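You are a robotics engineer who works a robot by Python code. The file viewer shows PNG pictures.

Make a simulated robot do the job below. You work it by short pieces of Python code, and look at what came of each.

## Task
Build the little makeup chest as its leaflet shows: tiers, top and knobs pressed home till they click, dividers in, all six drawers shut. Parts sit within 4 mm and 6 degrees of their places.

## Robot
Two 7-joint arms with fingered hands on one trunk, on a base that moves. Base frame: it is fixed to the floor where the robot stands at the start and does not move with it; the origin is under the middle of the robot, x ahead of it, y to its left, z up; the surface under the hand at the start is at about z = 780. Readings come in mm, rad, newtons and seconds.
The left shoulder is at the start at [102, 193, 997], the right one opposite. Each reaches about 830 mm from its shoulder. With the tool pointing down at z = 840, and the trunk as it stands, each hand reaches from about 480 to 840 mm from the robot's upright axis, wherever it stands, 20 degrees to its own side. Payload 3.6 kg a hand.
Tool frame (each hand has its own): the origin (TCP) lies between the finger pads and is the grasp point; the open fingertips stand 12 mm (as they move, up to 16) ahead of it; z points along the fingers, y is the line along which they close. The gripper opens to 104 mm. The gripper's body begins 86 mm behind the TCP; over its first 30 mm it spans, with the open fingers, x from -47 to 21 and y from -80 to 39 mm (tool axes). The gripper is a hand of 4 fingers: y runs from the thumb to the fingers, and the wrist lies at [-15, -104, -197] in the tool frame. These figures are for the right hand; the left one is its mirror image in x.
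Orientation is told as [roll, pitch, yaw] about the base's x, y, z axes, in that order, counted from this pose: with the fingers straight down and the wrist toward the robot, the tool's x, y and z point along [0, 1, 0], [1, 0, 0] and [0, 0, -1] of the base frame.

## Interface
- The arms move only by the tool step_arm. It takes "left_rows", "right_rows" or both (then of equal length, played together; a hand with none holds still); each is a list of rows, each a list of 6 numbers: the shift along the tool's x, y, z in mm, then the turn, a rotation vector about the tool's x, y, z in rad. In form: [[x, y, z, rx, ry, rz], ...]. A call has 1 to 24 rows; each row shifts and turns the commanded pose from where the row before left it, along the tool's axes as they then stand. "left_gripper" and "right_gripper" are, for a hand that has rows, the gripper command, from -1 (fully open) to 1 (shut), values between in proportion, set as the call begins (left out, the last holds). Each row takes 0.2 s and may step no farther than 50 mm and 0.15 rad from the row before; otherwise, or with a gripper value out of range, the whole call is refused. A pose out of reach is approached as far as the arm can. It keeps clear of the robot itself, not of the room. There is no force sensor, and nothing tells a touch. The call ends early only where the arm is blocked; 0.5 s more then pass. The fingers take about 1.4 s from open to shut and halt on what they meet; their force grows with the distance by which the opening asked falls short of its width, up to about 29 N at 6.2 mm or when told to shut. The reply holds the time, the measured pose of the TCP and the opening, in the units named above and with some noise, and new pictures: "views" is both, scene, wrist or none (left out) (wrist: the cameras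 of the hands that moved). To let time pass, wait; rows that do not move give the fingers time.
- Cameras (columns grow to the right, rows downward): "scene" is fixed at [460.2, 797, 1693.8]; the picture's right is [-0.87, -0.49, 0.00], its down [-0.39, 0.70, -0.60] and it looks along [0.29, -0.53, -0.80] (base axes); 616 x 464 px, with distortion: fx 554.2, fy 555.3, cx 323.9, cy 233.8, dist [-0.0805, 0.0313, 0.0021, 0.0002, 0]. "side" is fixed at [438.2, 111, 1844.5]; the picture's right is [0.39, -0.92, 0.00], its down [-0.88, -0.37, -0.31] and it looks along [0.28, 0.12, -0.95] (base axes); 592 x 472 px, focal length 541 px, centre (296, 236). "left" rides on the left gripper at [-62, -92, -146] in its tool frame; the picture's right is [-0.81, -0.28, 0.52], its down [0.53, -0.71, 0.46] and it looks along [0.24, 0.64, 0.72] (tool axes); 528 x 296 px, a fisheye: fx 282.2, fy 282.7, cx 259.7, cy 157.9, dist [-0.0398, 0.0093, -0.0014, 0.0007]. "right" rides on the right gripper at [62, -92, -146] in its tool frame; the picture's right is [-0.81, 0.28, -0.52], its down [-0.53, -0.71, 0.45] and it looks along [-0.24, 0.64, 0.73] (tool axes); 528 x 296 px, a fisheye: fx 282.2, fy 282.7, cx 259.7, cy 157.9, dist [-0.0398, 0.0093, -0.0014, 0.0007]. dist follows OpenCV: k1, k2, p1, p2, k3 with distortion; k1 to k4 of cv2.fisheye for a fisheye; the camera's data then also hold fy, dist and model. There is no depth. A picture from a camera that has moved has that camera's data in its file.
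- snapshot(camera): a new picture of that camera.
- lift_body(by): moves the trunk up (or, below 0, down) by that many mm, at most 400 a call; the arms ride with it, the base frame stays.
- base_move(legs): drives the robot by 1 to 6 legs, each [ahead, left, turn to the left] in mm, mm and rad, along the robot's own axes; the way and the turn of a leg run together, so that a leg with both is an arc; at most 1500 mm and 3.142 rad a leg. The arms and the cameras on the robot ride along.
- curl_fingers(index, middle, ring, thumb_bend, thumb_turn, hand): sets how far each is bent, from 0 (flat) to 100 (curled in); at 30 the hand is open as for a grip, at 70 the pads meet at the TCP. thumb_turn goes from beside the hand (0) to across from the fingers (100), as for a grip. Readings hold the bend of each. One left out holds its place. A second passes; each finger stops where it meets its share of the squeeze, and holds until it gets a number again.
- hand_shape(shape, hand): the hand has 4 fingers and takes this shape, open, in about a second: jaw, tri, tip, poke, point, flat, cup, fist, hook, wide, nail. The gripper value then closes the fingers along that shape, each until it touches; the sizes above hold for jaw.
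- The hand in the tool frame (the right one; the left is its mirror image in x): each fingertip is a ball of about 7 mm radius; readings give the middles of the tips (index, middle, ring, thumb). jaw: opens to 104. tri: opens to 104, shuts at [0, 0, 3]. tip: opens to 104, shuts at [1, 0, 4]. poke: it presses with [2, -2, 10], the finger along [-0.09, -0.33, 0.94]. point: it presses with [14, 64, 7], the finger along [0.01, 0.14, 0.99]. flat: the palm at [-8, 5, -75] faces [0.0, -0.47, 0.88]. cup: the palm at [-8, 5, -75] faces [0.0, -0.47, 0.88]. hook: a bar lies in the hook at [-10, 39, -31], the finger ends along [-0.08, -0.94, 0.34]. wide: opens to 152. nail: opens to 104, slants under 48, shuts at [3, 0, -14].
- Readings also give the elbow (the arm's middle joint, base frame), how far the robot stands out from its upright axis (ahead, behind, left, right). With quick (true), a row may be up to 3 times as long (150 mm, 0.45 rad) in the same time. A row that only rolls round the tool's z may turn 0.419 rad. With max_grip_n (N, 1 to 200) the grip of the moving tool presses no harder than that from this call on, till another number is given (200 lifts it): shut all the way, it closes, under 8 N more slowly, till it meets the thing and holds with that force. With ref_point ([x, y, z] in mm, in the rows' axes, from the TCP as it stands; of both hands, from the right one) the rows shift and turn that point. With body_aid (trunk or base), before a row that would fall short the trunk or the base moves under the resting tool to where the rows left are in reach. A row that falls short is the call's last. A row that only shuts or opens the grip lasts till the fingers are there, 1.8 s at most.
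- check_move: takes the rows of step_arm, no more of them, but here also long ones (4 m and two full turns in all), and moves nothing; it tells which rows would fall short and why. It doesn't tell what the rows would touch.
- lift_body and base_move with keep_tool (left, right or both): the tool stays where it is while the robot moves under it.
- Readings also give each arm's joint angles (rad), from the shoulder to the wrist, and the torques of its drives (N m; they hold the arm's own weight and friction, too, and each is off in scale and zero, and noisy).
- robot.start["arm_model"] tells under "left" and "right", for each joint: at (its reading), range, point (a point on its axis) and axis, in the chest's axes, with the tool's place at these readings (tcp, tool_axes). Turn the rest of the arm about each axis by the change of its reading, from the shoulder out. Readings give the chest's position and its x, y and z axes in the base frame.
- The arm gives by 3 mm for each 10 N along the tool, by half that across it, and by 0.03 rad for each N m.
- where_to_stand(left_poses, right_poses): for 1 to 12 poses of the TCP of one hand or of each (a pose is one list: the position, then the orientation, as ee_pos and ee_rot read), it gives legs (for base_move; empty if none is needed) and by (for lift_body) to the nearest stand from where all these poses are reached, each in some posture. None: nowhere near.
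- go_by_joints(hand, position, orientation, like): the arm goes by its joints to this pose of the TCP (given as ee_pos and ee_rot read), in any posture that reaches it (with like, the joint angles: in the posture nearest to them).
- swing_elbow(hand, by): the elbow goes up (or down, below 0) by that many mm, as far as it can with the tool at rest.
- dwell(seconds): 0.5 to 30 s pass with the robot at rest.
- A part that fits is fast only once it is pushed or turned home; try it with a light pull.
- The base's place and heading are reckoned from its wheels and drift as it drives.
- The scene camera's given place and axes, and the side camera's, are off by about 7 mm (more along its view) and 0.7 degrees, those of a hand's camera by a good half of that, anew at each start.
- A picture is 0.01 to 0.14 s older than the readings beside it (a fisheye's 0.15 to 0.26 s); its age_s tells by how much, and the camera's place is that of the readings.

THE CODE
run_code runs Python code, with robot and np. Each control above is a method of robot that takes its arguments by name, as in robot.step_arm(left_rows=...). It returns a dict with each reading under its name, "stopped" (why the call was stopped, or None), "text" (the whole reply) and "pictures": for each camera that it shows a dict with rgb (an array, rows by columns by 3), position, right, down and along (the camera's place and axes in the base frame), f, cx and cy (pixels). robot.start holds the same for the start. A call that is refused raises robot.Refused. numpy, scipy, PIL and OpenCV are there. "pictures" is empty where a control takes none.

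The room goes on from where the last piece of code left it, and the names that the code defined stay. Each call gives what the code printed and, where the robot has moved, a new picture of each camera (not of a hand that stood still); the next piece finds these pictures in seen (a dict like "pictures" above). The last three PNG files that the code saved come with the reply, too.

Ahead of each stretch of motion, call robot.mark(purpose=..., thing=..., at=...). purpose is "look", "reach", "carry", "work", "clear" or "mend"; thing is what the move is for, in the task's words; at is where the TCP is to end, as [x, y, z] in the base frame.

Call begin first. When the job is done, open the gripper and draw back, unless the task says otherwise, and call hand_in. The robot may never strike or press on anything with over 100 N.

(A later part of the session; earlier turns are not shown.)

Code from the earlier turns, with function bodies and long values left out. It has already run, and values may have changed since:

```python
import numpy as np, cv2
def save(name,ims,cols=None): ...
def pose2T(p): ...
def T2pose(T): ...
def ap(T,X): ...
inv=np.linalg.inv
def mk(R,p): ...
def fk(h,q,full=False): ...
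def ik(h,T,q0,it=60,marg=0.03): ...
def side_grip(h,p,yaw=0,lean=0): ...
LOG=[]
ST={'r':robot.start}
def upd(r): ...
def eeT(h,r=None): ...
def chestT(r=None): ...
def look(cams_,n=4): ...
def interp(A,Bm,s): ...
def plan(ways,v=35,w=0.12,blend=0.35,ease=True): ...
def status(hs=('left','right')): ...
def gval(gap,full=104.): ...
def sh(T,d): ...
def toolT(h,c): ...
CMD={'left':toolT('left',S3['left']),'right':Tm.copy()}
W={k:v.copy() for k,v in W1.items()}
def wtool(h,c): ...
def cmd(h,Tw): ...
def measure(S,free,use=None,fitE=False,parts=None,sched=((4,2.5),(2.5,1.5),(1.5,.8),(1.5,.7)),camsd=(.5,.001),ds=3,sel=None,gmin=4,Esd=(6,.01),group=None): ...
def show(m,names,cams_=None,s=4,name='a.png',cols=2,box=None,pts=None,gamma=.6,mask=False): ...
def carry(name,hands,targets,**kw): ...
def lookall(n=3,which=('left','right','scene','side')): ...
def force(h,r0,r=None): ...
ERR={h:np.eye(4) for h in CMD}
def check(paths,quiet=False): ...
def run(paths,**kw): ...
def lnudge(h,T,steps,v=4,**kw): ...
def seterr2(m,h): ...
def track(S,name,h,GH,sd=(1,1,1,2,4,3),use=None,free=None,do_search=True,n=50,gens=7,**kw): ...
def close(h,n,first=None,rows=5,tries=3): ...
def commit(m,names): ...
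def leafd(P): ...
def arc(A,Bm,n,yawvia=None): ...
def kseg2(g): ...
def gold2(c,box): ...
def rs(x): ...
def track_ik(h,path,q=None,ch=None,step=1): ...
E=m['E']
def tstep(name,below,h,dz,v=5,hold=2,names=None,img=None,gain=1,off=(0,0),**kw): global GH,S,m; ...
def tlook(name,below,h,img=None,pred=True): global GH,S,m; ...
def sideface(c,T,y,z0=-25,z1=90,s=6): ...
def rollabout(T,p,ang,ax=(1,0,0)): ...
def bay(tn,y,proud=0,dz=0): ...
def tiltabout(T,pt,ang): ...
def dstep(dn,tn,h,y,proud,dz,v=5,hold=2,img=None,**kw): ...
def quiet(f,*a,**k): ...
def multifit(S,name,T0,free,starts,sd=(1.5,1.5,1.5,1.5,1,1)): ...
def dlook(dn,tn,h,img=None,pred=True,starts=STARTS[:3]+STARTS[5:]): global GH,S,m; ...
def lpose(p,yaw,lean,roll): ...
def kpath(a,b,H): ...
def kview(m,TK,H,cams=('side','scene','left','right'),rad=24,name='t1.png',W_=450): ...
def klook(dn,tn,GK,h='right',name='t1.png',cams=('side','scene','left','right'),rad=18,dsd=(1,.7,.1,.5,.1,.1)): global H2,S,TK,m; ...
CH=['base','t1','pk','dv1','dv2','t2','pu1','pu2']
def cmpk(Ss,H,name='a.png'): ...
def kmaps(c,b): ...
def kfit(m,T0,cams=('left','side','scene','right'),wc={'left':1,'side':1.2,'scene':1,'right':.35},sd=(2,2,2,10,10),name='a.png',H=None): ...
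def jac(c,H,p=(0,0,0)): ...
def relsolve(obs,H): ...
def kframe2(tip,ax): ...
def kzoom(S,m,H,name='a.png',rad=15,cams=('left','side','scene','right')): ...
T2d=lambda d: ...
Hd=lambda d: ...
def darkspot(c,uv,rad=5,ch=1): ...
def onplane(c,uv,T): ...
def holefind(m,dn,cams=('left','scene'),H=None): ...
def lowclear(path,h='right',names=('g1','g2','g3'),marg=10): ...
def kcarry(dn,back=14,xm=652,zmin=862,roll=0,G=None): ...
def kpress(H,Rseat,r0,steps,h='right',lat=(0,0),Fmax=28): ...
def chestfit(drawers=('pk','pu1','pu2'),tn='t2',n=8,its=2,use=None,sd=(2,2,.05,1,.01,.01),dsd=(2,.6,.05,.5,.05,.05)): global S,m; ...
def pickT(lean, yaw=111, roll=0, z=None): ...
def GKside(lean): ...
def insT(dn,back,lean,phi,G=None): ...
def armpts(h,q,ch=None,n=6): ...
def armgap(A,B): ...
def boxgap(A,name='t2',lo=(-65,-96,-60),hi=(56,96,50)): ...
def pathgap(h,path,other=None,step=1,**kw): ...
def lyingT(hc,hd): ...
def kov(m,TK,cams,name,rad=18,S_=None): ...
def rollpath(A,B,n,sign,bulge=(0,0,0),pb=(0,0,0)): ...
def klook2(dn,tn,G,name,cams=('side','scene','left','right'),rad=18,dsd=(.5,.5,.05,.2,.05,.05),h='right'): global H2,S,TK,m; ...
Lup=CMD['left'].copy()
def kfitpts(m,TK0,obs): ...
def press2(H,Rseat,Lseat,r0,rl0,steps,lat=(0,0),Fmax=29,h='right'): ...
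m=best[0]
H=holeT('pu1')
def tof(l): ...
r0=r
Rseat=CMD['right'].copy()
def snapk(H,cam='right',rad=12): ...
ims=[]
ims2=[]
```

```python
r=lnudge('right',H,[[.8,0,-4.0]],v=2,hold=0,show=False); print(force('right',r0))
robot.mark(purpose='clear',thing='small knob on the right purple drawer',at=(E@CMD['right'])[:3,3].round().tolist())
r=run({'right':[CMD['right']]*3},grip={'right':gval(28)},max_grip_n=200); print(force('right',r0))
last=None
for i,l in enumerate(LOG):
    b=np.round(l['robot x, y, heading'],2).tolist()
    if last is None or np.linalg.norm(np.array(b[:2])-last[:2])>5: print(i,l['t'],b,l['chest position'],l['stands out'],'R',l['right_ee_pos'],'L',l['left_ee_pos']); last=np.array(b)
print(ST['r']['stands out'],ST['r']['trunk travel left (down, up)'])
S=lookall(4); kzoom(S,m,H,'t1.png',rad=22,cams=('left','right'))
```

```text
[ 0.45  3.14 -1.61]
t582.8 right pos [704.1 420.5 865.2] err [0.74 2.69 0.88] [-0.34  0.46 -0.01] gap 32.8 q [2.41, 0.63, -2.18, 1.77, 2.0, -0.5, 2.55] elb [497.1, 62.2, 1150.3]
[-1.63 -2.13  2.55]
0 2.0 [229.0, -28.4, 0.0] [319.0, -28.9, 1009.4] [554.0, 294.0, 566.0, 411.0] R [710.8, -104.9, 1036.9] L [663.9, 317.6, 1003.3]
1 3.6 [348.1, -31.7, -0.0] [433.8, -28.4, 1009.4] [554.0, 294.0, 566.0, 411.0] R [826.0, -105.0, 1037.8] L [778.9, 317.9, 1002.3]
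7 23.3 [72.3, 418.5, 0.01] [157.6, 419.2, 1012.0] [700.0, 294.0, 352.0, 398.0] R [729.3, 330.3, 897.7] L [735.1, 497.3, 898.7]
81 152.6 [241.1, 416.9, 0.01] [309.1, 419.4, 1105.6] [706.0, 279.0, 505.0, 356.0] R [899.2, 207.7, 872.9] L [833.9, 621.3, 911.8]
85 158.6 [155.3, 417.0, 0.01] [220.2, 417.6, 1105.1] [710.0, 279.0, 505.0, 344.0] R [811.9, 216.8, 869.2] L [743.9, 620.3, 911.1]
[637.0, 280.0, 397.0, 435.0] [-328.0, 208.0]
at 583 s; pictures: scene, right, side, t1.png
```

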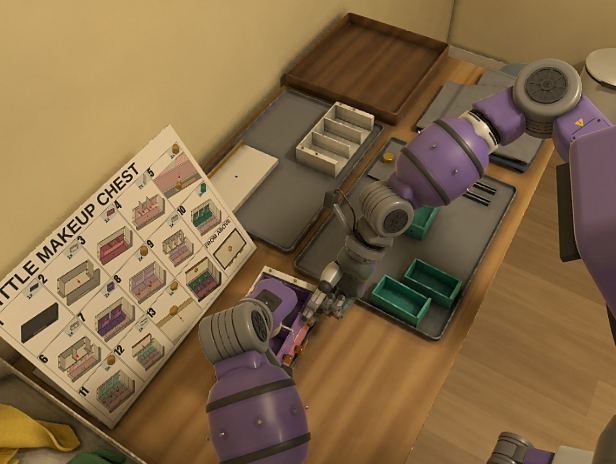

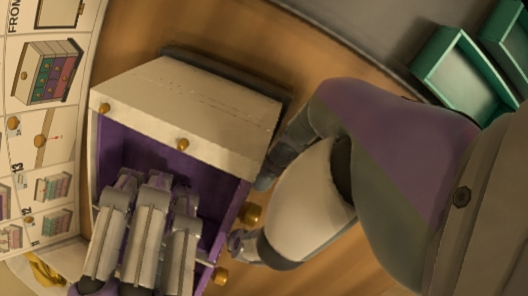

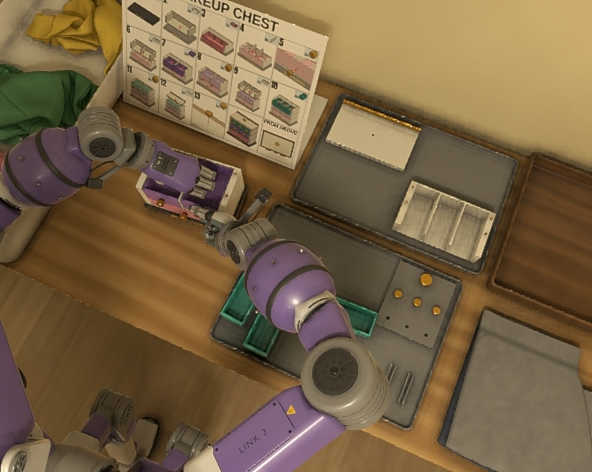

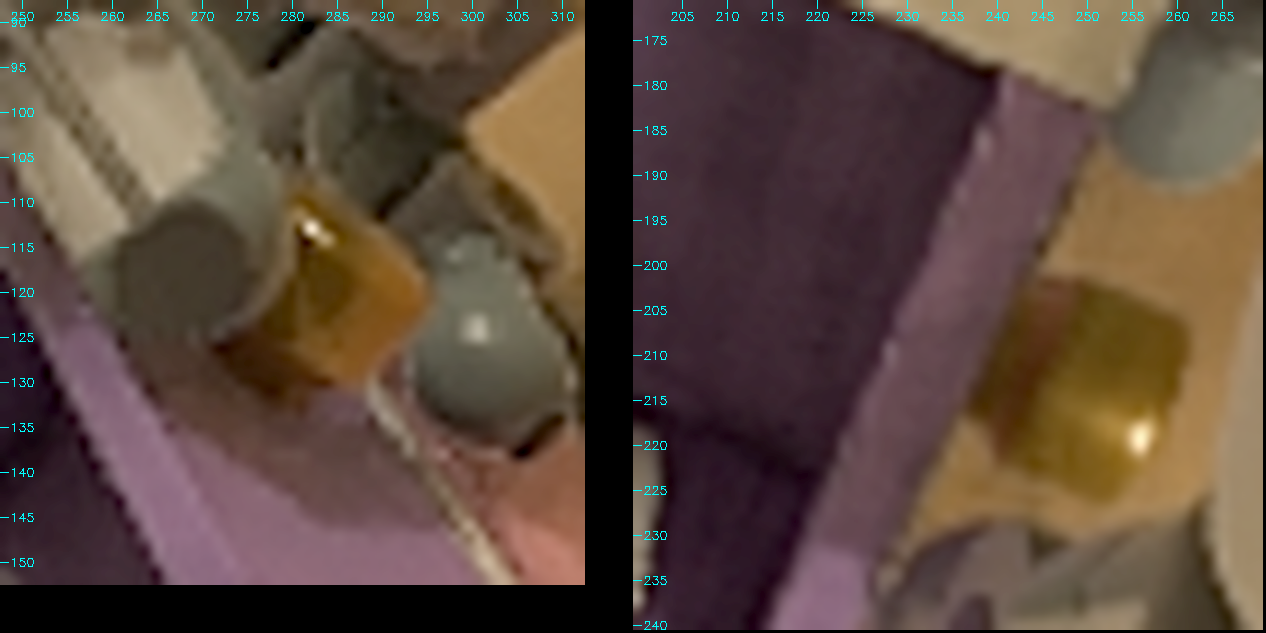

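```python
print(E)
ch=chestT()
def chestb(bx,by):
    b=ST['r']['robot x, y, heading']; return sh(chestT(),[bx-b[0],by-b[1],0])
T3=pose2T(W['t3']); T3p=pose2T(W['t2'])@mk(np.eye(3),[0,0,43.6])
ERR['right']=np.eye(4)
for lean in(15,25):
    G3=side_grip('right',[-5,0,26],0,lean)
    for bx,by in((230,250),(250,280),(250,320),(280,320),(230,200)):
        o=[]
        for T in(T3@G3,sh(T3@G3,[0,0,70]),T3p@G3,sh(T3p@G3,[0,0,40])):
            q,e=ik('right',inv(chestb(bx,by))@cmd('right',T),np.array([2.0,.8,-1.8,1.2,2.2,-.9,-.3])); o.append((round(float(e),2),q[[1,3,5]].round(2).tolist()))
        print(lean,bx,by,o)
```

```text
(bx, by, head=0, lift=100)
[[ 1.    0.01  0.   -3.07]
 [-0.01  1.    0.   -0.1 ]
 [ 0.    0.    1.    0.  ]
 [ 0.    0.    0.    1.  ]]
15 230 250 [(0.0, [0.63, 0.63, -1.24]), (0.0, [0.68, 0.72, -1.31]), (0.0, [-0.02, 1.29, -0.74]), (0.0, [-0.02, 1.28, -0.8])]
15 250 280 [(0.0, [0.75, 0.74, -1.23]), (0.0, [0.79, 0.82, -1.31]), (0.0, [0.09, 1.49, -0.69]), (0.0, [0.1, 1.48, -0.75])]
15 250 320 [(0.0, [0.68, 0.48, -1.36]), (0.0, [0.75, 0.6, -1.42]), (0.0, [0.22, 1.6, -0.68]), (0.0, [0.22, 1.59, -0.74])]
15 280 320 [(0.0, [0.89, 0.85, -1.24]), (0.0, [0.92, 0.92, -1.33]), (0.0, [0.24, 1.73, -0.66]), (0.0, [0.25, 1.72, -0.73])]
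15 230 200 [(0.0, [0.64, 0.81, -1.13]), (0.0, [0.67, 0.88, -1.21]), (0.0, [-0.19, 1.08, -0.78]), (0.0, [-0.19, 1.06, -0.84])]
25 230 250 [(0.0, [0.81, 0.96, -0.99]), (0.0, [0.85, 1.03, -1.07]), (0.0, [-0.01, 1.46, -0.55]), (0.0, [0.01, 1.45, -0.64])]
25 250 280 [(0.0, [0.9, 1.02, -1.01]), (0.0, [0.94, 1.09, -1.09]), (0.0, [0.08, 1.64, -0.51]), (0.0, [0.11, 1.63, -0.6])]
25 250 320 [(0.0, [0.89, 0.87, -1.11]), (0.0, [0.94, 0.95, -1.18]), (0.0, [0.21, 1.75, -0.52]), (0.0, [0.24, 1.74, -0.61])]
25 280 320 [(0.0, [1.02, 1.09, -1.03]), (0.0, [1.06, 1.16, -1.12]), (0.0, [0.22, 1.87, -0.53]), (0.0, [0.23, 1.86, -0.56])]
25 230 200 [(0.0, [0.78, 1.08, -0.9]), (0.0, [0.81, 1.15, -0.98]), (0.0, [-0.17, 1.27, -0.57]), (0.0, [-0.15, 1.26, -0.66])]
at 583 s; pictures: none, as the robot has not moved
```

```python
LN3=24; G3=side_grip('right',[-5,0,26],0,LN3)
DRV=np.array([72,-132,0.])
Th=sh(T3@G3,[0,0,72]); Tpd=sh(Th,-DRV)
qa=np.array(ST['r']['right_joint angles']); ch=chestT()
cur=E@CMD['right']; Tb=sh(cur,28*H[:3,2]+[0,-4,4])
qa2,_=ik('right',inv(ch)@cmd('right',Tb),qa)
qb,e=ik('right',inv(ch)@cmd('right',Tpd),np.array([2.0,.8,-1.8,1.0,2.2,-1.0,-.3])); print(qb,e)
ws=[]
for s in np.linspace(0,1,7)[1:]:
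    T=E@ch@fk('right',qa2*(1-s)+qb*s); ws.append(mk(T[:3,:3],T[:3,3]+[0,0,10*np.sin(np.pi*s)])); print(T[:3,3].round(),T[:3,2])
ws[-1]=Tpd
pr=plan({'right':[cmd('right',T) for T in [Tb]+ws]},v=[9]+[36]*6,w=.145,blend=.5)['right']; n=len(pr)
Lview=side_grip('left',[765,628,945],0,20)
Lw=E@Lup@ERR['left']
pl=plan({'left':[Lup,sh(Lup,[0,0,50]),cmd('left',interp(sh(Lw,[0,0,85]),Lview,.4)),cmd('left',Lview)]},v=[8,20,34,34],w=.1,blend=.45)['left']
pl=pl+[pl[-1]]*(n-len(pl)); print(n)
check({'left':pl,'right':pr}); pathgap('right',pr,pl,step=2,lo=(-53,-96,-60))
```

```text
[ 2.05  0.83 -1.49  0.87  2.19 -1.18 -1.8 ] 0.0003016066026960716
[708. 391. 882.] [-0.11  0.9  -0.41]
[735. 354. 887.] [-0.3   0.73 -0.62]
[759. 299. 887.] [-0.33  0.46 -0.83]
[783. 233. 885.] [-0.19  0.19 -0.96]
[805. 165. 883.] [ 0.08  0.02 -1.  ]
[823. 101. 882.] [ 0.41 -0.01 -0.91]
29
29 rows: every row is in reach
0 [698.0, 413.0, 865.0] chest (-7, 20) arm (23, 20, 19) table 32 q [2.4, 0.7, -2.2, 1.8, 2.0, -0.5, 2.6]
2 [683.0, 409.0, 868.0] chest (9, 20) arm (44, 20, 19) table 35 q [2.5, 0.7, -2.2, 1.9, 1.9, -0.5, 2.6]
4 [684.0, 403.0, 874.0] chest (8, 20) arm (62, 20, 19) table 41 q [2.5, 0.7, -2.2, 1.9, 1.9, -0.5, 2.4]
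6 [699.0, 395.0, 882.0] chest (-13, 19) arm (95, 20, 19) table 51 q [2.4, 0.7, -2.1, 1.8, 1.9, -0.6, 2.1]
8 [713.0, 383.0, 888.0] chest (-18, 20) arm (150, 20, 19) table 62 q [2.4, 0.7, -2.0, 1.7, 1.9, -0.6, 1.8]
10 [726.0, 366.0, 893.0] chest (-18, 20) arm (204, 20, 19) table 72 q [2.3, 0.7, -2.0, 1.6, 2.0, -0.7, 1.4]
12 [739.0, 345.0, 895.0] chest (3, 20) arm (221, 20, 19) table 82 q [2.3, 0.8, -1.9, 1.5, 2.0, -0.8, 1.1]
14 [751.0, 319.0, 896.0] chest (30, 20) arm (245, 20, 19) table 91 q [2.3, 0.8, -1.8, 1.5, 2.0, -0.8, 0.7]
16 [762.0, 290.0, 896.0] chest (59, 20) arm (272, 20, 19) table 95 q [2.2, 0.8, -1.8, 1.4, 2.0, -0.9, 0.4]
18 [774.0, 258.0, 895.0] chest (90, 19) arm (275, 0, 0) table 94 q [2.2, 0.8, -1.7, 1.3, 2.0, -0.9, -0.0]
20 [786.0, 224.0, 893.0] chest (114, 19) arm (275, 0, 0) table 92 q [2.2, 0.8, -1.6, 1.2, 2.0, -1.0, -0.4]
22 [797.0, 190.0, 890.0] chest (140, 19) arm (275, 0, 0) table 89 q [2.1, 0.8, -1.6, 1.1, 2.1, -1.0, -0.8]
24 [807.0, 156.0, 887.0] chest (166, 19) arm (275, 0, 0) table 86 q [2.1, 0.8, -1.5, 1.0, 2.1, -1.1, -1.1]
26 [817.0, 124.0, 884.0] chest (192, 16) arm (275, 0, 0) table 83 q [2.0, 0.8, -1.5, 0.9, 2.1, -1.1, -1.5]
28 [823.0, 101.0, 882.0] chest (211, 16) arm (275, 0, 0) table 81 q [2.0, 0.8, -1.4, 0.9, 2.1, -1.2, -1.8]
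at 583 s; pictures: scene, side
```

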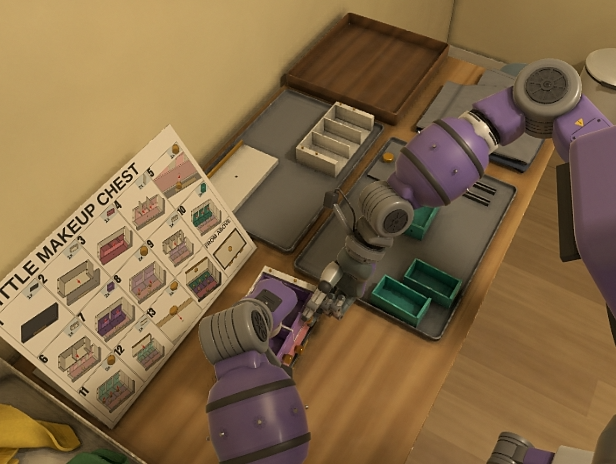

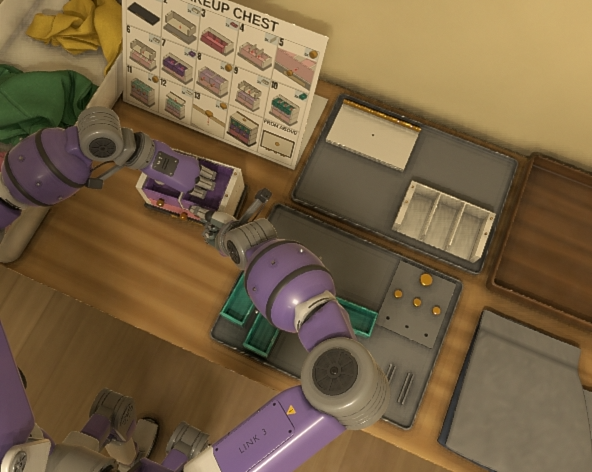

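```python
for T,P in zip(ws,([677,372,882],[688,328,894],[725,278,900],[768,218,897],[800,158,889])): T[:3,3]=P
pr=plan({'right':[cmd('right',T) for T in [Tb]+ws]},v=[9]+[36]*6,w=.145,blend=.5)['right']; n=len(pr)
pl=plan({'left':[Lup,sh(Lup,[0,0,50]),cmd('left',interp(sh(Lw,[0,0,85]),Lview,.4)),cmd('left',Lview)]},v=[8,20,34,34],w=.1,blend=.45)['left']
pl=pl+[pl[-1]]*(n-len(pl)); print(n)
check({'left':pl,'right':pr}); pathgap('right',pr,pl,step=3,lo=(-53,-96,-60)); print(lowclear(pr))
```

```text
29
29 rows: every row is in reach
0 [698.0, 413.0, 865.0] chest (-7, 20) arm (23, 20, 19) table 32 q [2.4, 0.7, -2.2, 1.8, 2.0, -0.5, 2.6]
3 [677.0, 404.0, 870.0] chest (15, 20) arm (57, 20, 19) table 37 q [2.5, 0.7, -2.2, 1.9, 1.9, -0.5, 2.6]
6 [677.0, 381.0, 878.0] chest (13, 19) arm (117, 20, 19) table 48 q [2.5, 0.8, -2.2, 1.9, 1.9, -0.5, 2.2]
9 [682.0, 353.0, 887.0] chest (15, 20) arm (215, 20, 19) table 64 q [2.4, 0.9, -2.1, 1.8, 1.9, -0.6, 1.7]
12 [695.0, 320.0, 895.0] chest (29, 20) arm (253, 20, 19) table 81 q [2.4, 0.9, -2.0, 1.7, 1.9, -0.7, 1.1]
15 [721.0, 283.0, 899.0] chest (63, 20) arm (275, 0, 0) table 97 q [2.3, 0.9, -1.9, 1.6, 2.0, -0.8, 0.6]
18 [752.0, 241.0, 898.0] chest (106, 19) arm (275, 0, 0) table 97 q [2.2, 0.9, -1.8, 1.4, 2.1, -0.9, -0.0]
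21 [780.0, 195.0, 894.0] chest (138, 19) arm (275, 0, 0) table 93 q [2.2, 0.8, -1.7, 1.2, 2.1, -1.0, -0.6]
24 [802.0, 151.0, 888.0] chest (172, 19) arm (275, 0, 0) table 87 q [2.1, 0.8, -1.6, 1.1, 2.1, -1.1, -1.1]
27 [821.0, 107.0, 883.0] chest (206, 16) arm (275, 0, 0) table 82 q [2.1, 0.8, -1.5, 0.9, 2.2, -1.2, -1.7]
28 [823.0, 101.0, 882.0] chest (211, 16) arm (275, 0, 0) table 81 q [2.0, 0.8, -1.5, 0.9, 2.2, -1.2, -1.8]
[(25, 40), (26, 42), (27, 43), (17, 44), (18, 45), (21, 47), (56, 50), (92, 54), (77, 60), (79, 66), (111, 74), (110, 82), (110, 89), (999, 91), (241, 94), (244, 96), (246, 98), (999, 99), (999, 99), (277, 100), (999, 100), (999, 98), (999, 97), (999, 95), (999, 92), (999, 90), (999, 88), (999, 86), (999, 85)]
at 583 s; pictures: scene, side
```

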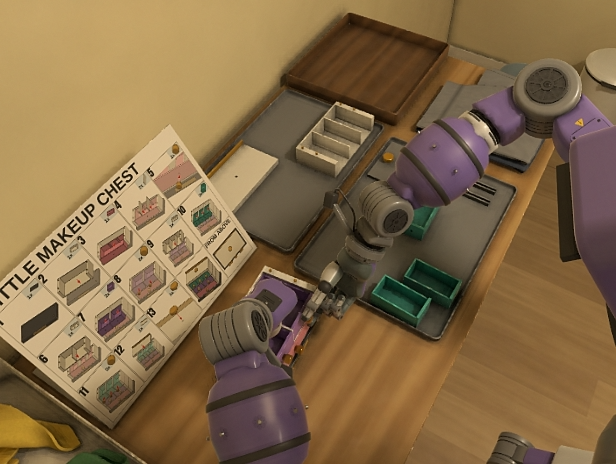

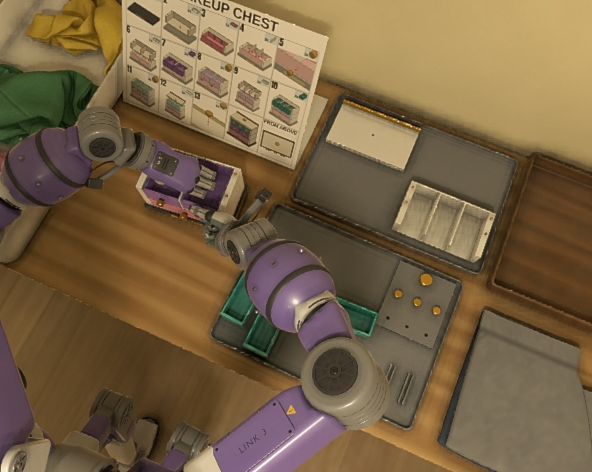

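```python
r=run({'left':pl[:3],'right':pr[:3]},show=False) if False else None
robot.mark(purpose='reach',thing='tier 3',at=(T3@G3)[:3,3].round().tolist())
r=run({'left':pl,'right':pr})
r=upd(robot.hand_shape(shape='jaw',hand='right')); print(r['right_finger_gap'],r['right_fingertips'])
def drive2(legs,**kw):
    global E,m
    r=upd(robot.base_move(legs=legs,**kw))
    if r['stopped']: print('STOPPED',r['stopped'])
    S=look(['left','right'],3); S['r']=r
    for h in CMD: CMD[h]=toolT(h,S[h])@inv(ERR[h])
    print(r['robot x, y, heading'],r['chest position'],r['chest axes'][0]); status()
    return S
S=drive2([[72,-132,0]],keep_tool='left')
```

```text
t590.2 left pos [764.8 630.2 944.6] err [ 0.44 -2.25 -2.16] [-0.07 -0.32 -0.2 ] gap 30.0 q [1.72, 0.77, -0.73, 1.41, 1.61, -1.46, -1.2] elb [456.2, 816.8, 1020.5]
t590.2 right pos [826.5 105.4 882.2] err [0.82 0.3  0.  ] [-0.34  0.46  0.17] gap 32.5 q [2.04, 0.82, -1.46, 0.87, 2.16, -1.2, -1.79] elb [471.7, 18.8, 1076.9]
94.7 [[4.9, 56.6, 2.6], [-10.6, 52.2, 4.0], [-26.8, 49.8, 2.1], [-0.1, -59.0, 1.5]]
[225.0, 288.3, 0.006] [289.9, 286.9, 1108.7] [0.8411, 0.0051, -0.5408]
t595.1 left pos [765.3 631.  946. ] err [ 0.99 -0.52 -0.54] [ 0.15 -0.27 -0.09] gap 30.0 q [1.53, 1.12, -0.57, 1.49, 1.84, -1.52, -1.41] elb [442.0, 751.9, 1029.3]
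t595.1 right pos [897.8 -25.1 882.6] err [-0.42  1.4  -0.12] [ 0.02 -0.06 -0.06] gap 99.0 q [2.04, 0.82, -1.46, 0.86, 2.16, -1.19, -1.79] elb [545.6, -111.8, 1076.8]
at 595 s; pictures: scene, right, left, side
```

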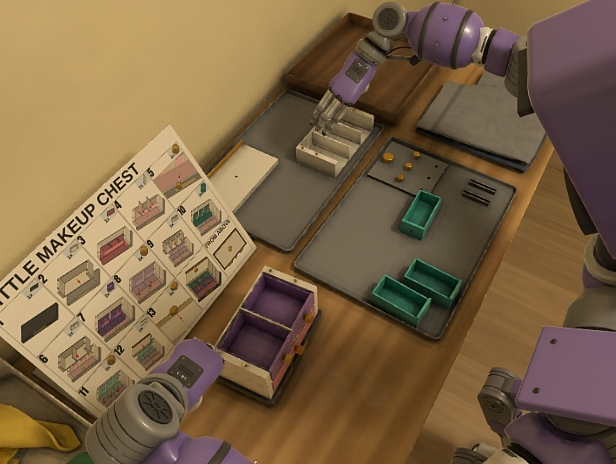

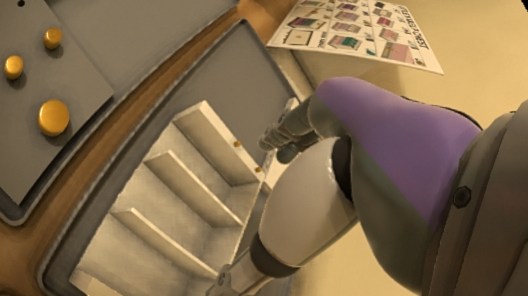

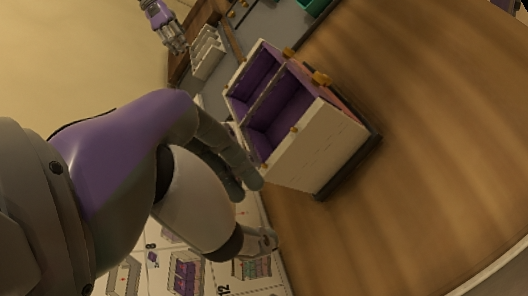

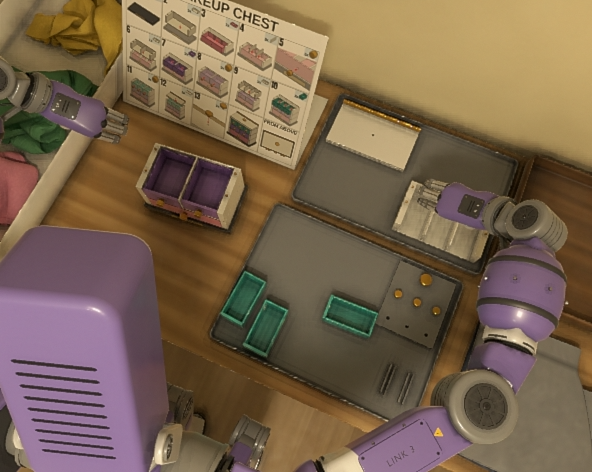

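```python
S=lookall(8)
m=measure(S,{},fitE=True,sched=((6,4),(4,2.5),(2.5,1.5),(1.5,.8),(1.5,.7))); E=m['E']
m=measure(S,{'t3':[1,1,.1,.5,.1,.1],'t2':[1,1,.05,.5,.01,.01]},camsd=(1,.0015),group={'t2':[k for k in CH if k!='t2']}); commit(m,CH+['t3'])
for h in CMD: seterr2(m,h); print(h,T2pose(ERR[h]))
show(m,['t3'],s=3,name='t2.png',cols=2)
T3=pose2T(W['t3']); print(ap(inv(T3)@m['tools']['right'],S['r']['right_fingertips']))
```

```text
n 9028 med 0.18
cams {'left': [0.06, -0.21, 0.73, -0.0, -0.02, -0.04], 'right': [0.01, -0.53, 0.35, 0.01, 0.03, 0.03], 'scene': [0.25, 0.04, 0.11, 0.01, -0.0, -0.03], 'side': [0.07, -0.03, -0.03, -0.0, -0.0, -0.0]} E [0.67 1.42 0.06]
n 9017 med 0.176
t3 [900.19 -31.79 784.23  -1.07  -0.02  -0.09] d [ 0.02 -0.22  0.03  0.03 -0.02 -0.09] sd [0.11 0.14 0.09 0.07 0.09 0.07]
t2 [758.8  463.63 842.54   4.38  -0.01   0.01] d [ 0.17  0.08 -0.01 -0.04  0.    0.  ] sd [0.11 0.11 0.05 0.05 0.01 0.01]
cams {'left': [0.04, 0.04, 1.14, 0.02, -0.02, -0.04], 'right': [-0.05, -0.48, 0.31, -0.01, 0.03, 0.03], 'scene': [0.13, 0.02, 0.02, 0.01, 0.0, -0.02], 'side': [0.09, -0.05, -0.1, 0.0, -0.0, 0.01]} E [ 0. -0. -0.]
left [-0.05  0.96  2.57  0.07  0.25  0.09]
right [ 0.16  0.52  0.01  0.04 -0.   -0.02]
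[[ -8.57  59.57  93.1 ]
 [  6.97  61.8   99.  ]
 [ 20.39  62.25 108.24]
 [ -3.62 -56.91  97.39]]
at 595 s; pictures: t2.png
```

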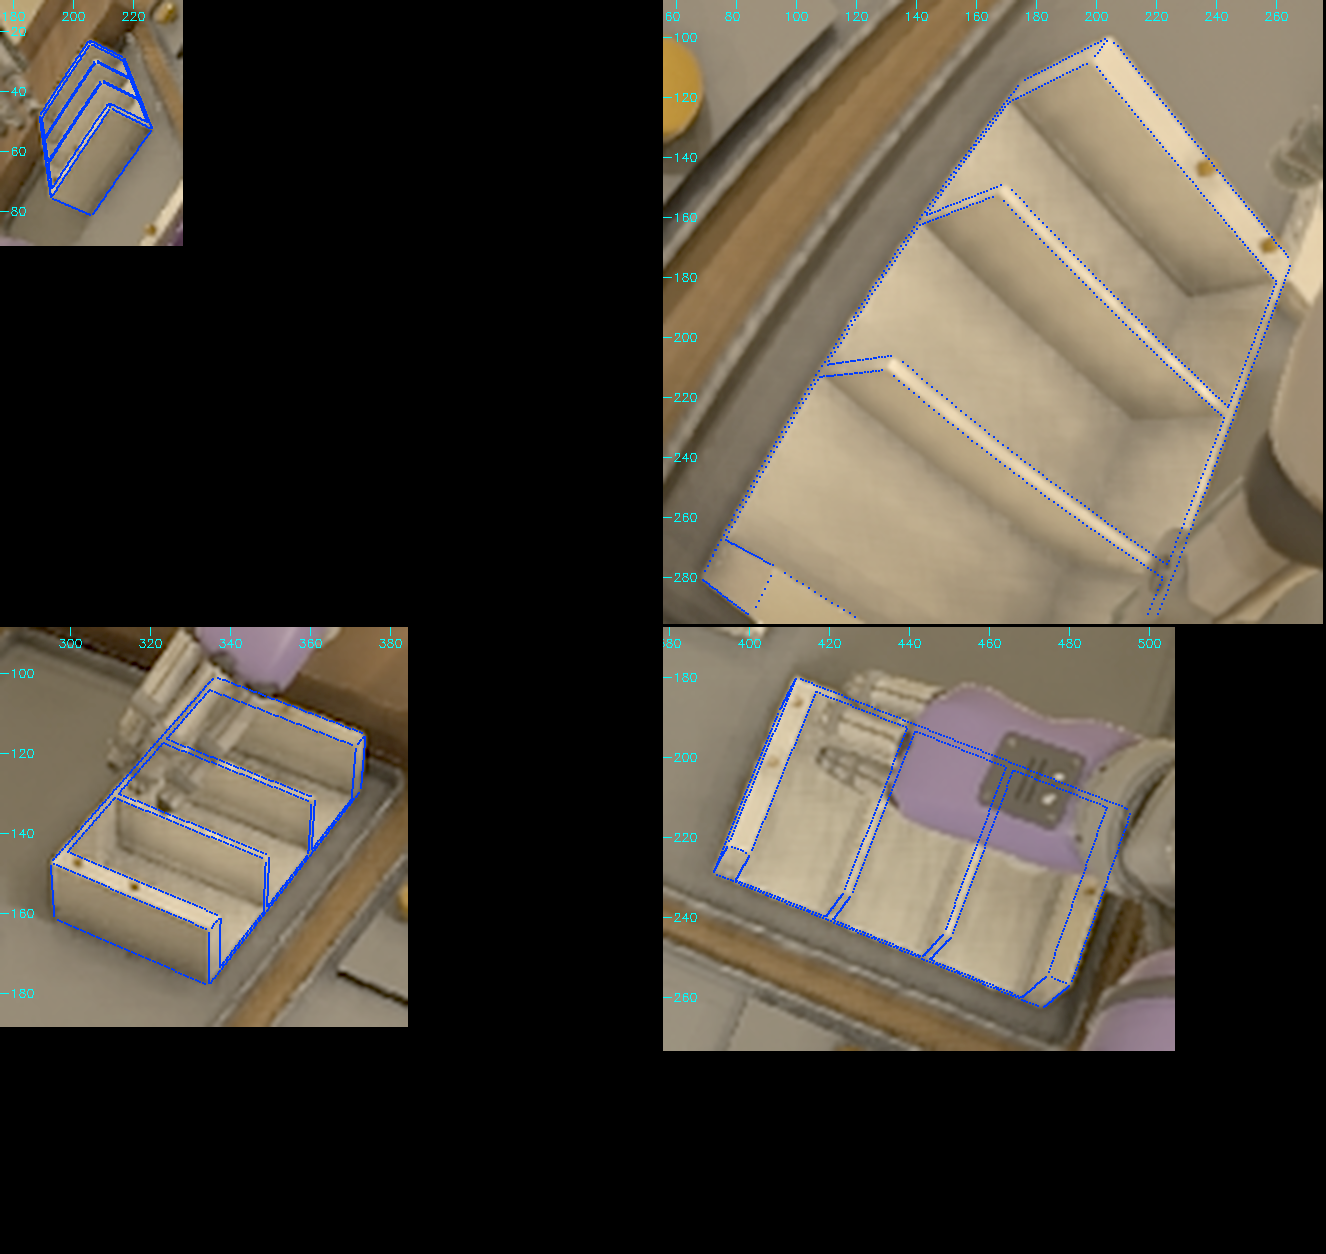

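```python
Tg=T3@G3
r=run(plan({'right':[cmd('right',sh(Tg,[0,0,30])),cmd('right',Tg)]},v=[18,11]),grip={'right':gval(78)},hold=1,max_grip_n=200); r00=r
S=lookall(5); m=measure(S,{},camsd=(1,.0015)); print(T2pose(inv(T3)@m['tools']['right']),ap(inv(T3)@m['tools']['right'],r['right_fingertips']))
e=ap(inv(T3),m['tools']['right'][:3,3])-G3[:3,3]
if np.abs(e).max()<4:
    r=close('right',24,first=[0,-e[1],0],rows=6)
    S=lookall(6); m=measure(S,{'t3':[1,1,.3,1,.5,.5]},camsd=(1,.0015)); commit(m,['t3']); GH=inv(m['tools']['right'])@pose2T(W['t3']); print(T2pose(inv(GH)),force('right',r00))
```

```text
t596.9 right pos [896.2 -27.1 809.5] err [-1.33  1.6  -0.8 ] [ 0.06  0.01 -0.06] gap 76.4 q [1.88, 0.78, -1.4, 0.79, 2.17, -1.12, -1.92] elb [543.7, -103.2, 1039.1]
n 8355 med 0.167
cams {'left': [0.53, 0.17, 0.51, 0.03, -0.06, -0.02], 'right': [-0.49, 0.19, -1.35, 0.02, 0.02, 0.04], 'scene': [0.12, 0.03, 0.03, 0.01, 0.0, -0.02], 'side': [0.1, -0.04, -0.0, 0.0, -0.0, 0.01]} E [-0. -0. -0.]
[  -5.46   -1.08   25.15  179.98   24.02 -179.95] [[ -9.23  44.72  19.15]
 [  6.37  45.52  25.66]
 [ 19.44  46.11  35.65]
 [ -3.71 -48.18  22.15]]
gap 47.7 [[4.9, 31.6, 3.8], [-11.0, 32.0, 3.6], [-27.3, 31.9, -0.1], [0.7, -33.5, 3.2]]
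n 8384 med 0.167
t3 [900.07 -31.6  784.52  -2.09  -0.19  -0.33] d [-0.11  0.19  0.28 -1.02 -0.17 -0.24] sd [0.13 0.17 0.2  0.08 0.21 0.12]
cams {'left': [0.5, -0.03, 0.31, 0.01, -0.05, -0.03], 'right': [-0.83, 0.9, 1.25, -0.03, 0.02, 0.02], 'scene': [0.13, 0.01, 0.05, 0.01, -0.0, -0.02], 'side': [0.1, -0.04, -0.01, 0.0, -0.0, 0.01]} E [ 0. -0.  0.]
[  -4.92    0.45   24.74 -179.11   23.84  179.88] [-0.56  0.56 -0.53]
at 599 s; pictures: scene, right, side
```

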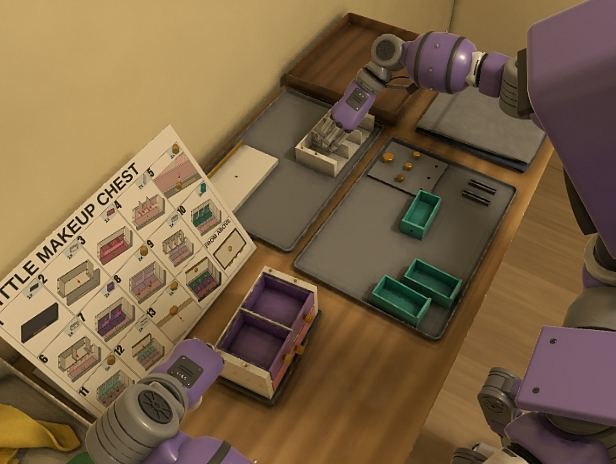

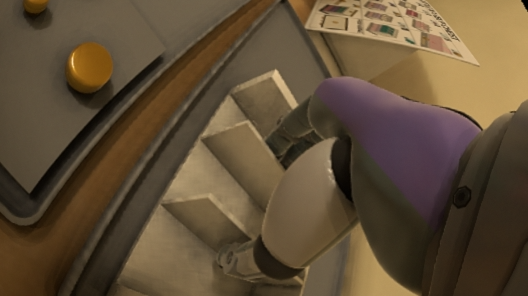

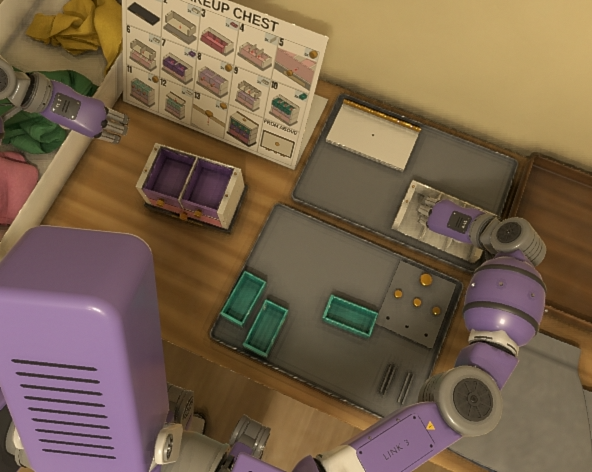

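```python
T3p=pose2T(W['t2'])@mk(np.eye(3),[0,0,43.6])
robot.mark(purpose='carry',thing='tier 3',at=(T3p@G3)[:3,3].round().tolist())
C=CMD['right']
r=run(plan({'right':[sh(C,[0,0,8]),sh(C,[-6,6,60])]},v=[5,18]),hold=2)
S=lookall(6); m,GH=track(S,'t3','right',GH,camsd=(1,.0015)); print(W['t3'])
show(m,['t3'],s=3,name='t1.png',cols=2)
```

```text
t600.4 right pos [892.7 -20.7 870.8] err [1.17 0.92 0.5 ] [ 0.06  0.01 -0.06] gap 45.9 q [1.98, 0.85, -1.42, 0.94, 2.13, -1.15, -1.77] elb [536.4, -119.4, 1069.6]
search [-0.34  1.24 -1.65  0.89 -1.67  0.08] 3216.0
n 8402 med 0.159
t3 [895.56 -24.61 844.77  -2.25  -0.48   0.35] d [-0.56 -1.03 -0.82 -0.15  1.39 -0.3 ] sd [0.14 0.16 0.24 0.08 0.21 0.12]
cams {'left': [0.73, -0.03, 0.35, -0.0, -0.07, -0.07], 'right': [-1.73, -0.01, 1.15, 0.03, -0.01, -0.08], 'scene': [0.11, 0.03, 0.03, 0.01, 0.0, -0.01], 'side': [0.09, -0.07, -0.08, 0.0, -0.0, 0.0]} E [-0.  0.  0.]
slip in hand [ 0.16  0.21 -0.36] [ 0.61 -0.24 -0.16]
[895.56 -24.61 844.77  -2.25  -0.48   0.35]
at 600 s; pictures: scene, right, side, t1.png
```

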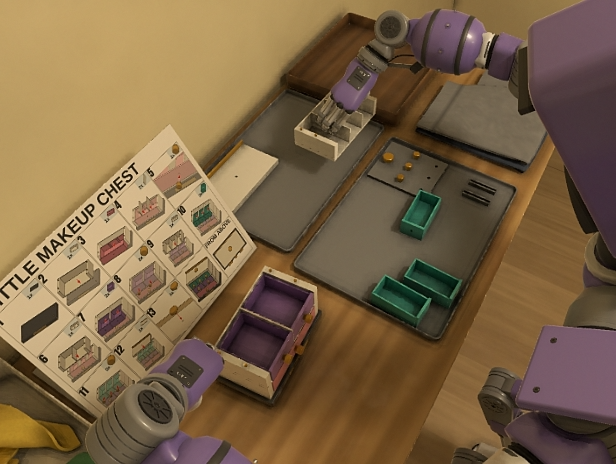

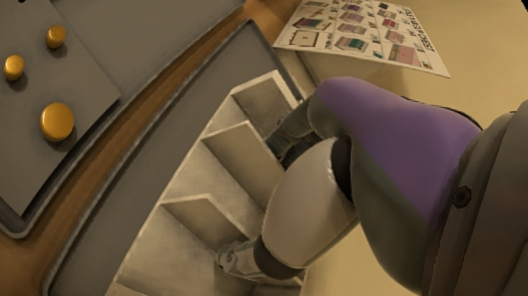

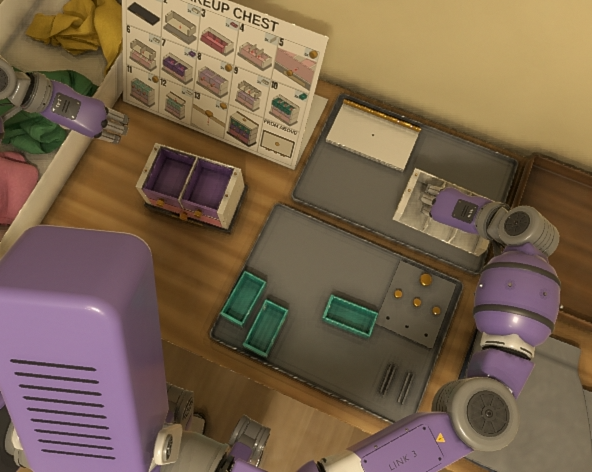

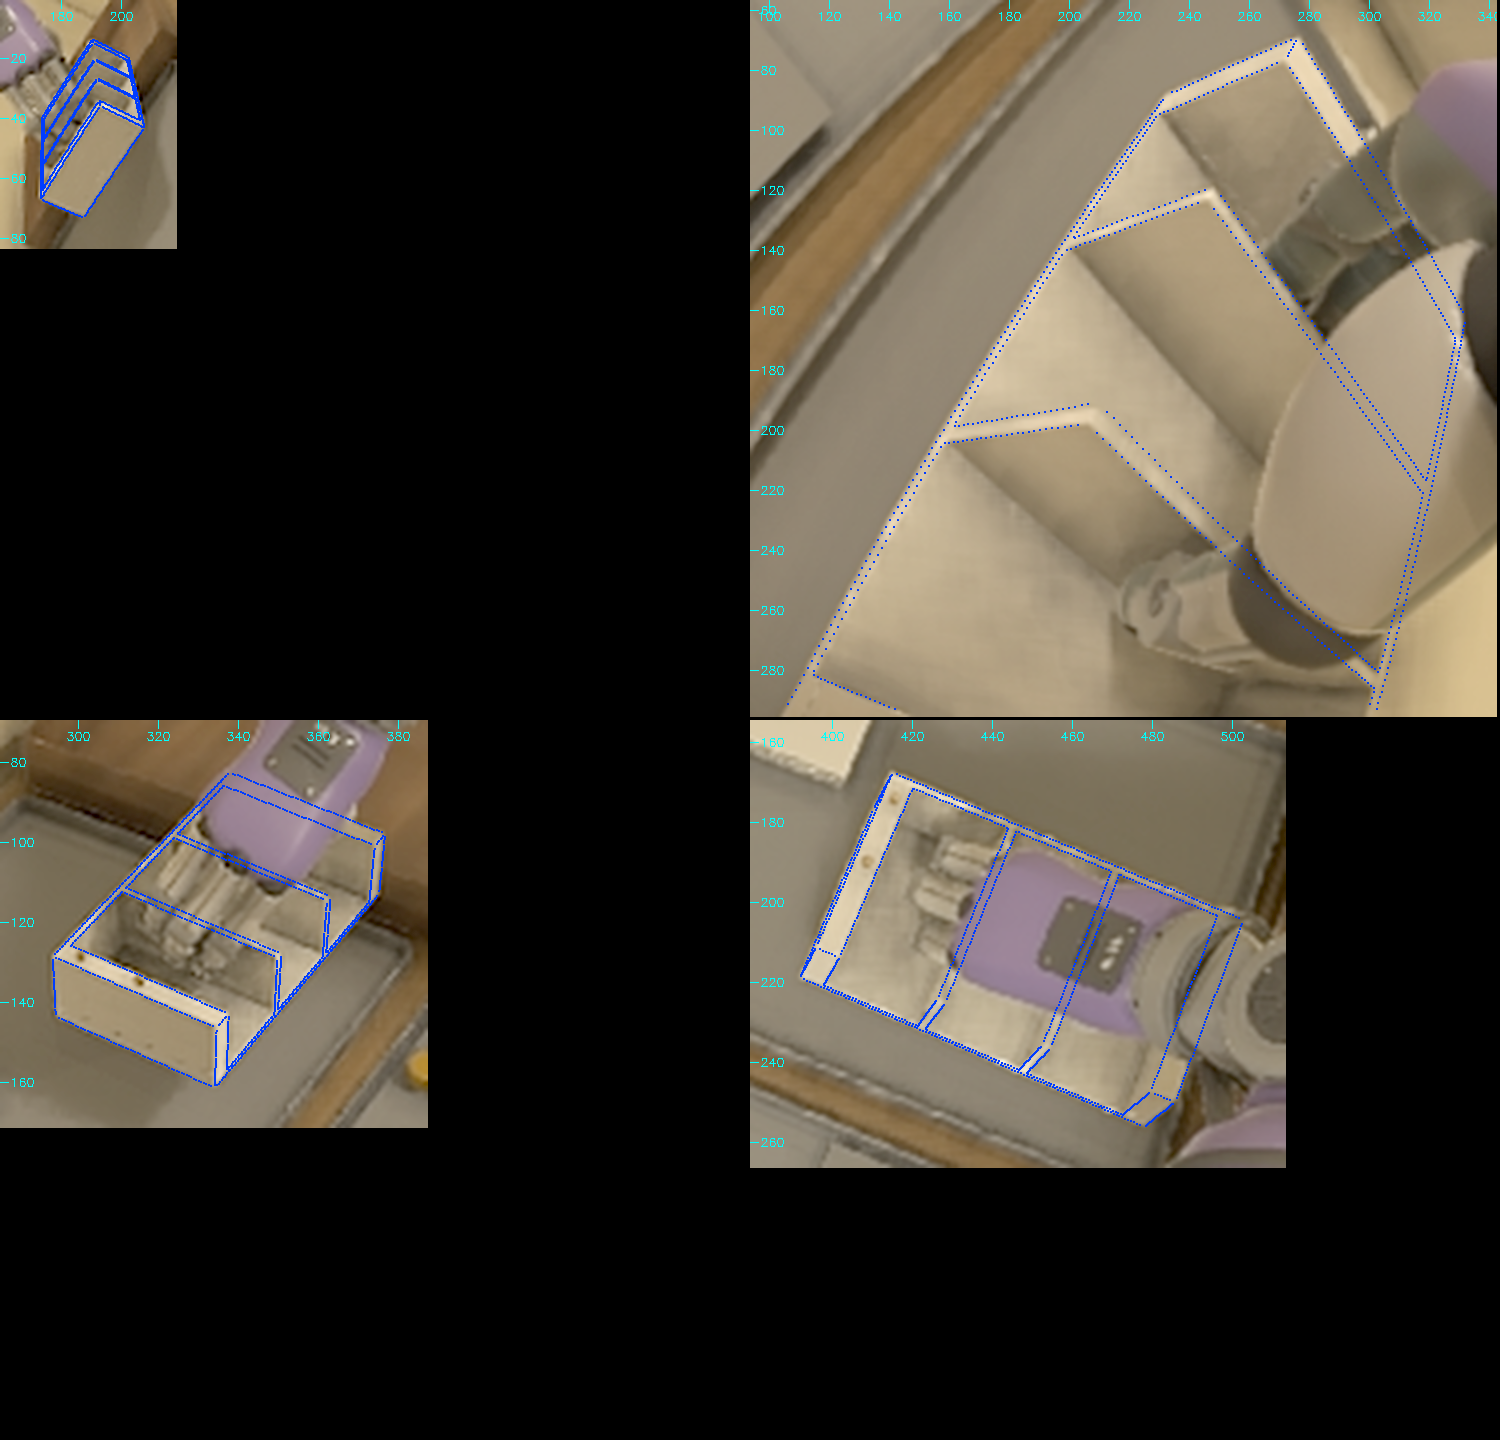

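```python
A=pose2T(W['t3']); Bh=sh(T3p,[0,0,20])
c1=interp(A,Bh,.3); c1[:3,3]=[845,110,900]; c2=interp(A,Bh,.75); c2[:3,3]=[780,335,920]
p=carry('t3',['right'],[c1,c2,sh(Bh,[0,-12,6]),Bh],v=[34,40,30,8],w=.08,blend=.5); check(p); pathgap('right',p['right'],step=5)
r=run(p,hold=2)
W['t3']=T2pose(wtool('right',look(['right'],2)['right'])@GH)
T=tlook('t3','t2','right',img='t2.png')
```

```text
18 rows: every row is in reach
0 [884.0, -10.0, 877.0] chest (324, 16) arm (275, 0, 0) table 76 q [2.0, 0.9, -1.4, 1.0, 2.1, -1.1, -1.7]
5 [831.0, 138.0, 926.0] chest (185, 19) arm (275, 0, 0) table 125 q [2.1, 0.9, -1.5, 1.6, 1.9, -0.9, -1.1]
10 [781.0, 314.0, 942.0] chest (54, 19) arm (188, 16, 16) table 141 q [2.2, 0.6, -1.6, 1.7, 1.6, -0.8, -0.6]
15 [753.0, 451.0, 936.0] chest (26, 20) arm (54, 16, 16) table 135 q [2.3, 0.2, -1.6, 1.6, 1.5, -0.8, -0.3]
17 [753.0, 463.0, 932.0] chest (21, 20) arm (43, 16, 16) table 131 q [2.3, 0.1, -1.7, 1.5, 1.5, -0.8, -0.3]
t604.6 right pos [752.9 466.6 933.4] err [-0.04  1.14  1.68] [ 0.32  0.13 -0.15] gap 45.4 q [2.29, 0.15, -1.68, 1.55, 1.51, -0.76, -0.32] elb [620.5, 80.3, 1143.1]
n 5805 med 0.174
t3 [757.24 463.33 906.67   5.15   1.09   0.06] d [-1.04 -0.95 -1.81  0.91  0.91 -0.25] sd [0.11 0.15 0.21 0.06 0.2  0.11]
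t2 [758.51 463.4  842.54   4.29  -0.01   0.01] d [-0.3  -0.23  0.   -0.09 -0.    0.  ] sd [0.09 0.12 0.01 0.07 0.01 0.01]
cams {'left': [0.28, 0.13, 0.56, 0.01, -0.03, -0.08], 'right': [-2.07, -0.42, -0.26, -0.03, 0.05, 0.0], 'scene': [0.2, 0.06, 0.16, 0.01, 0.0, -0.02], 'side': [0.05, -0.05, -0.13, -0.01, 0.0, 0.0]} E [-0. -0. -0.]
slip [ 0.26 -0.36 -0.51] [-0.28  0.96  0.95]
rel [-1.26  0.03 20.53  0.86  1.09  0.05]
at pegs [[-24.0, -84.3, 20.9], [36.0, -83.4, 19.8], [-26.5, 83.7, 21.1], [33.5, 84.6, 19.9]]
at 605 s; pictures: scene, right, side, t2.png
```

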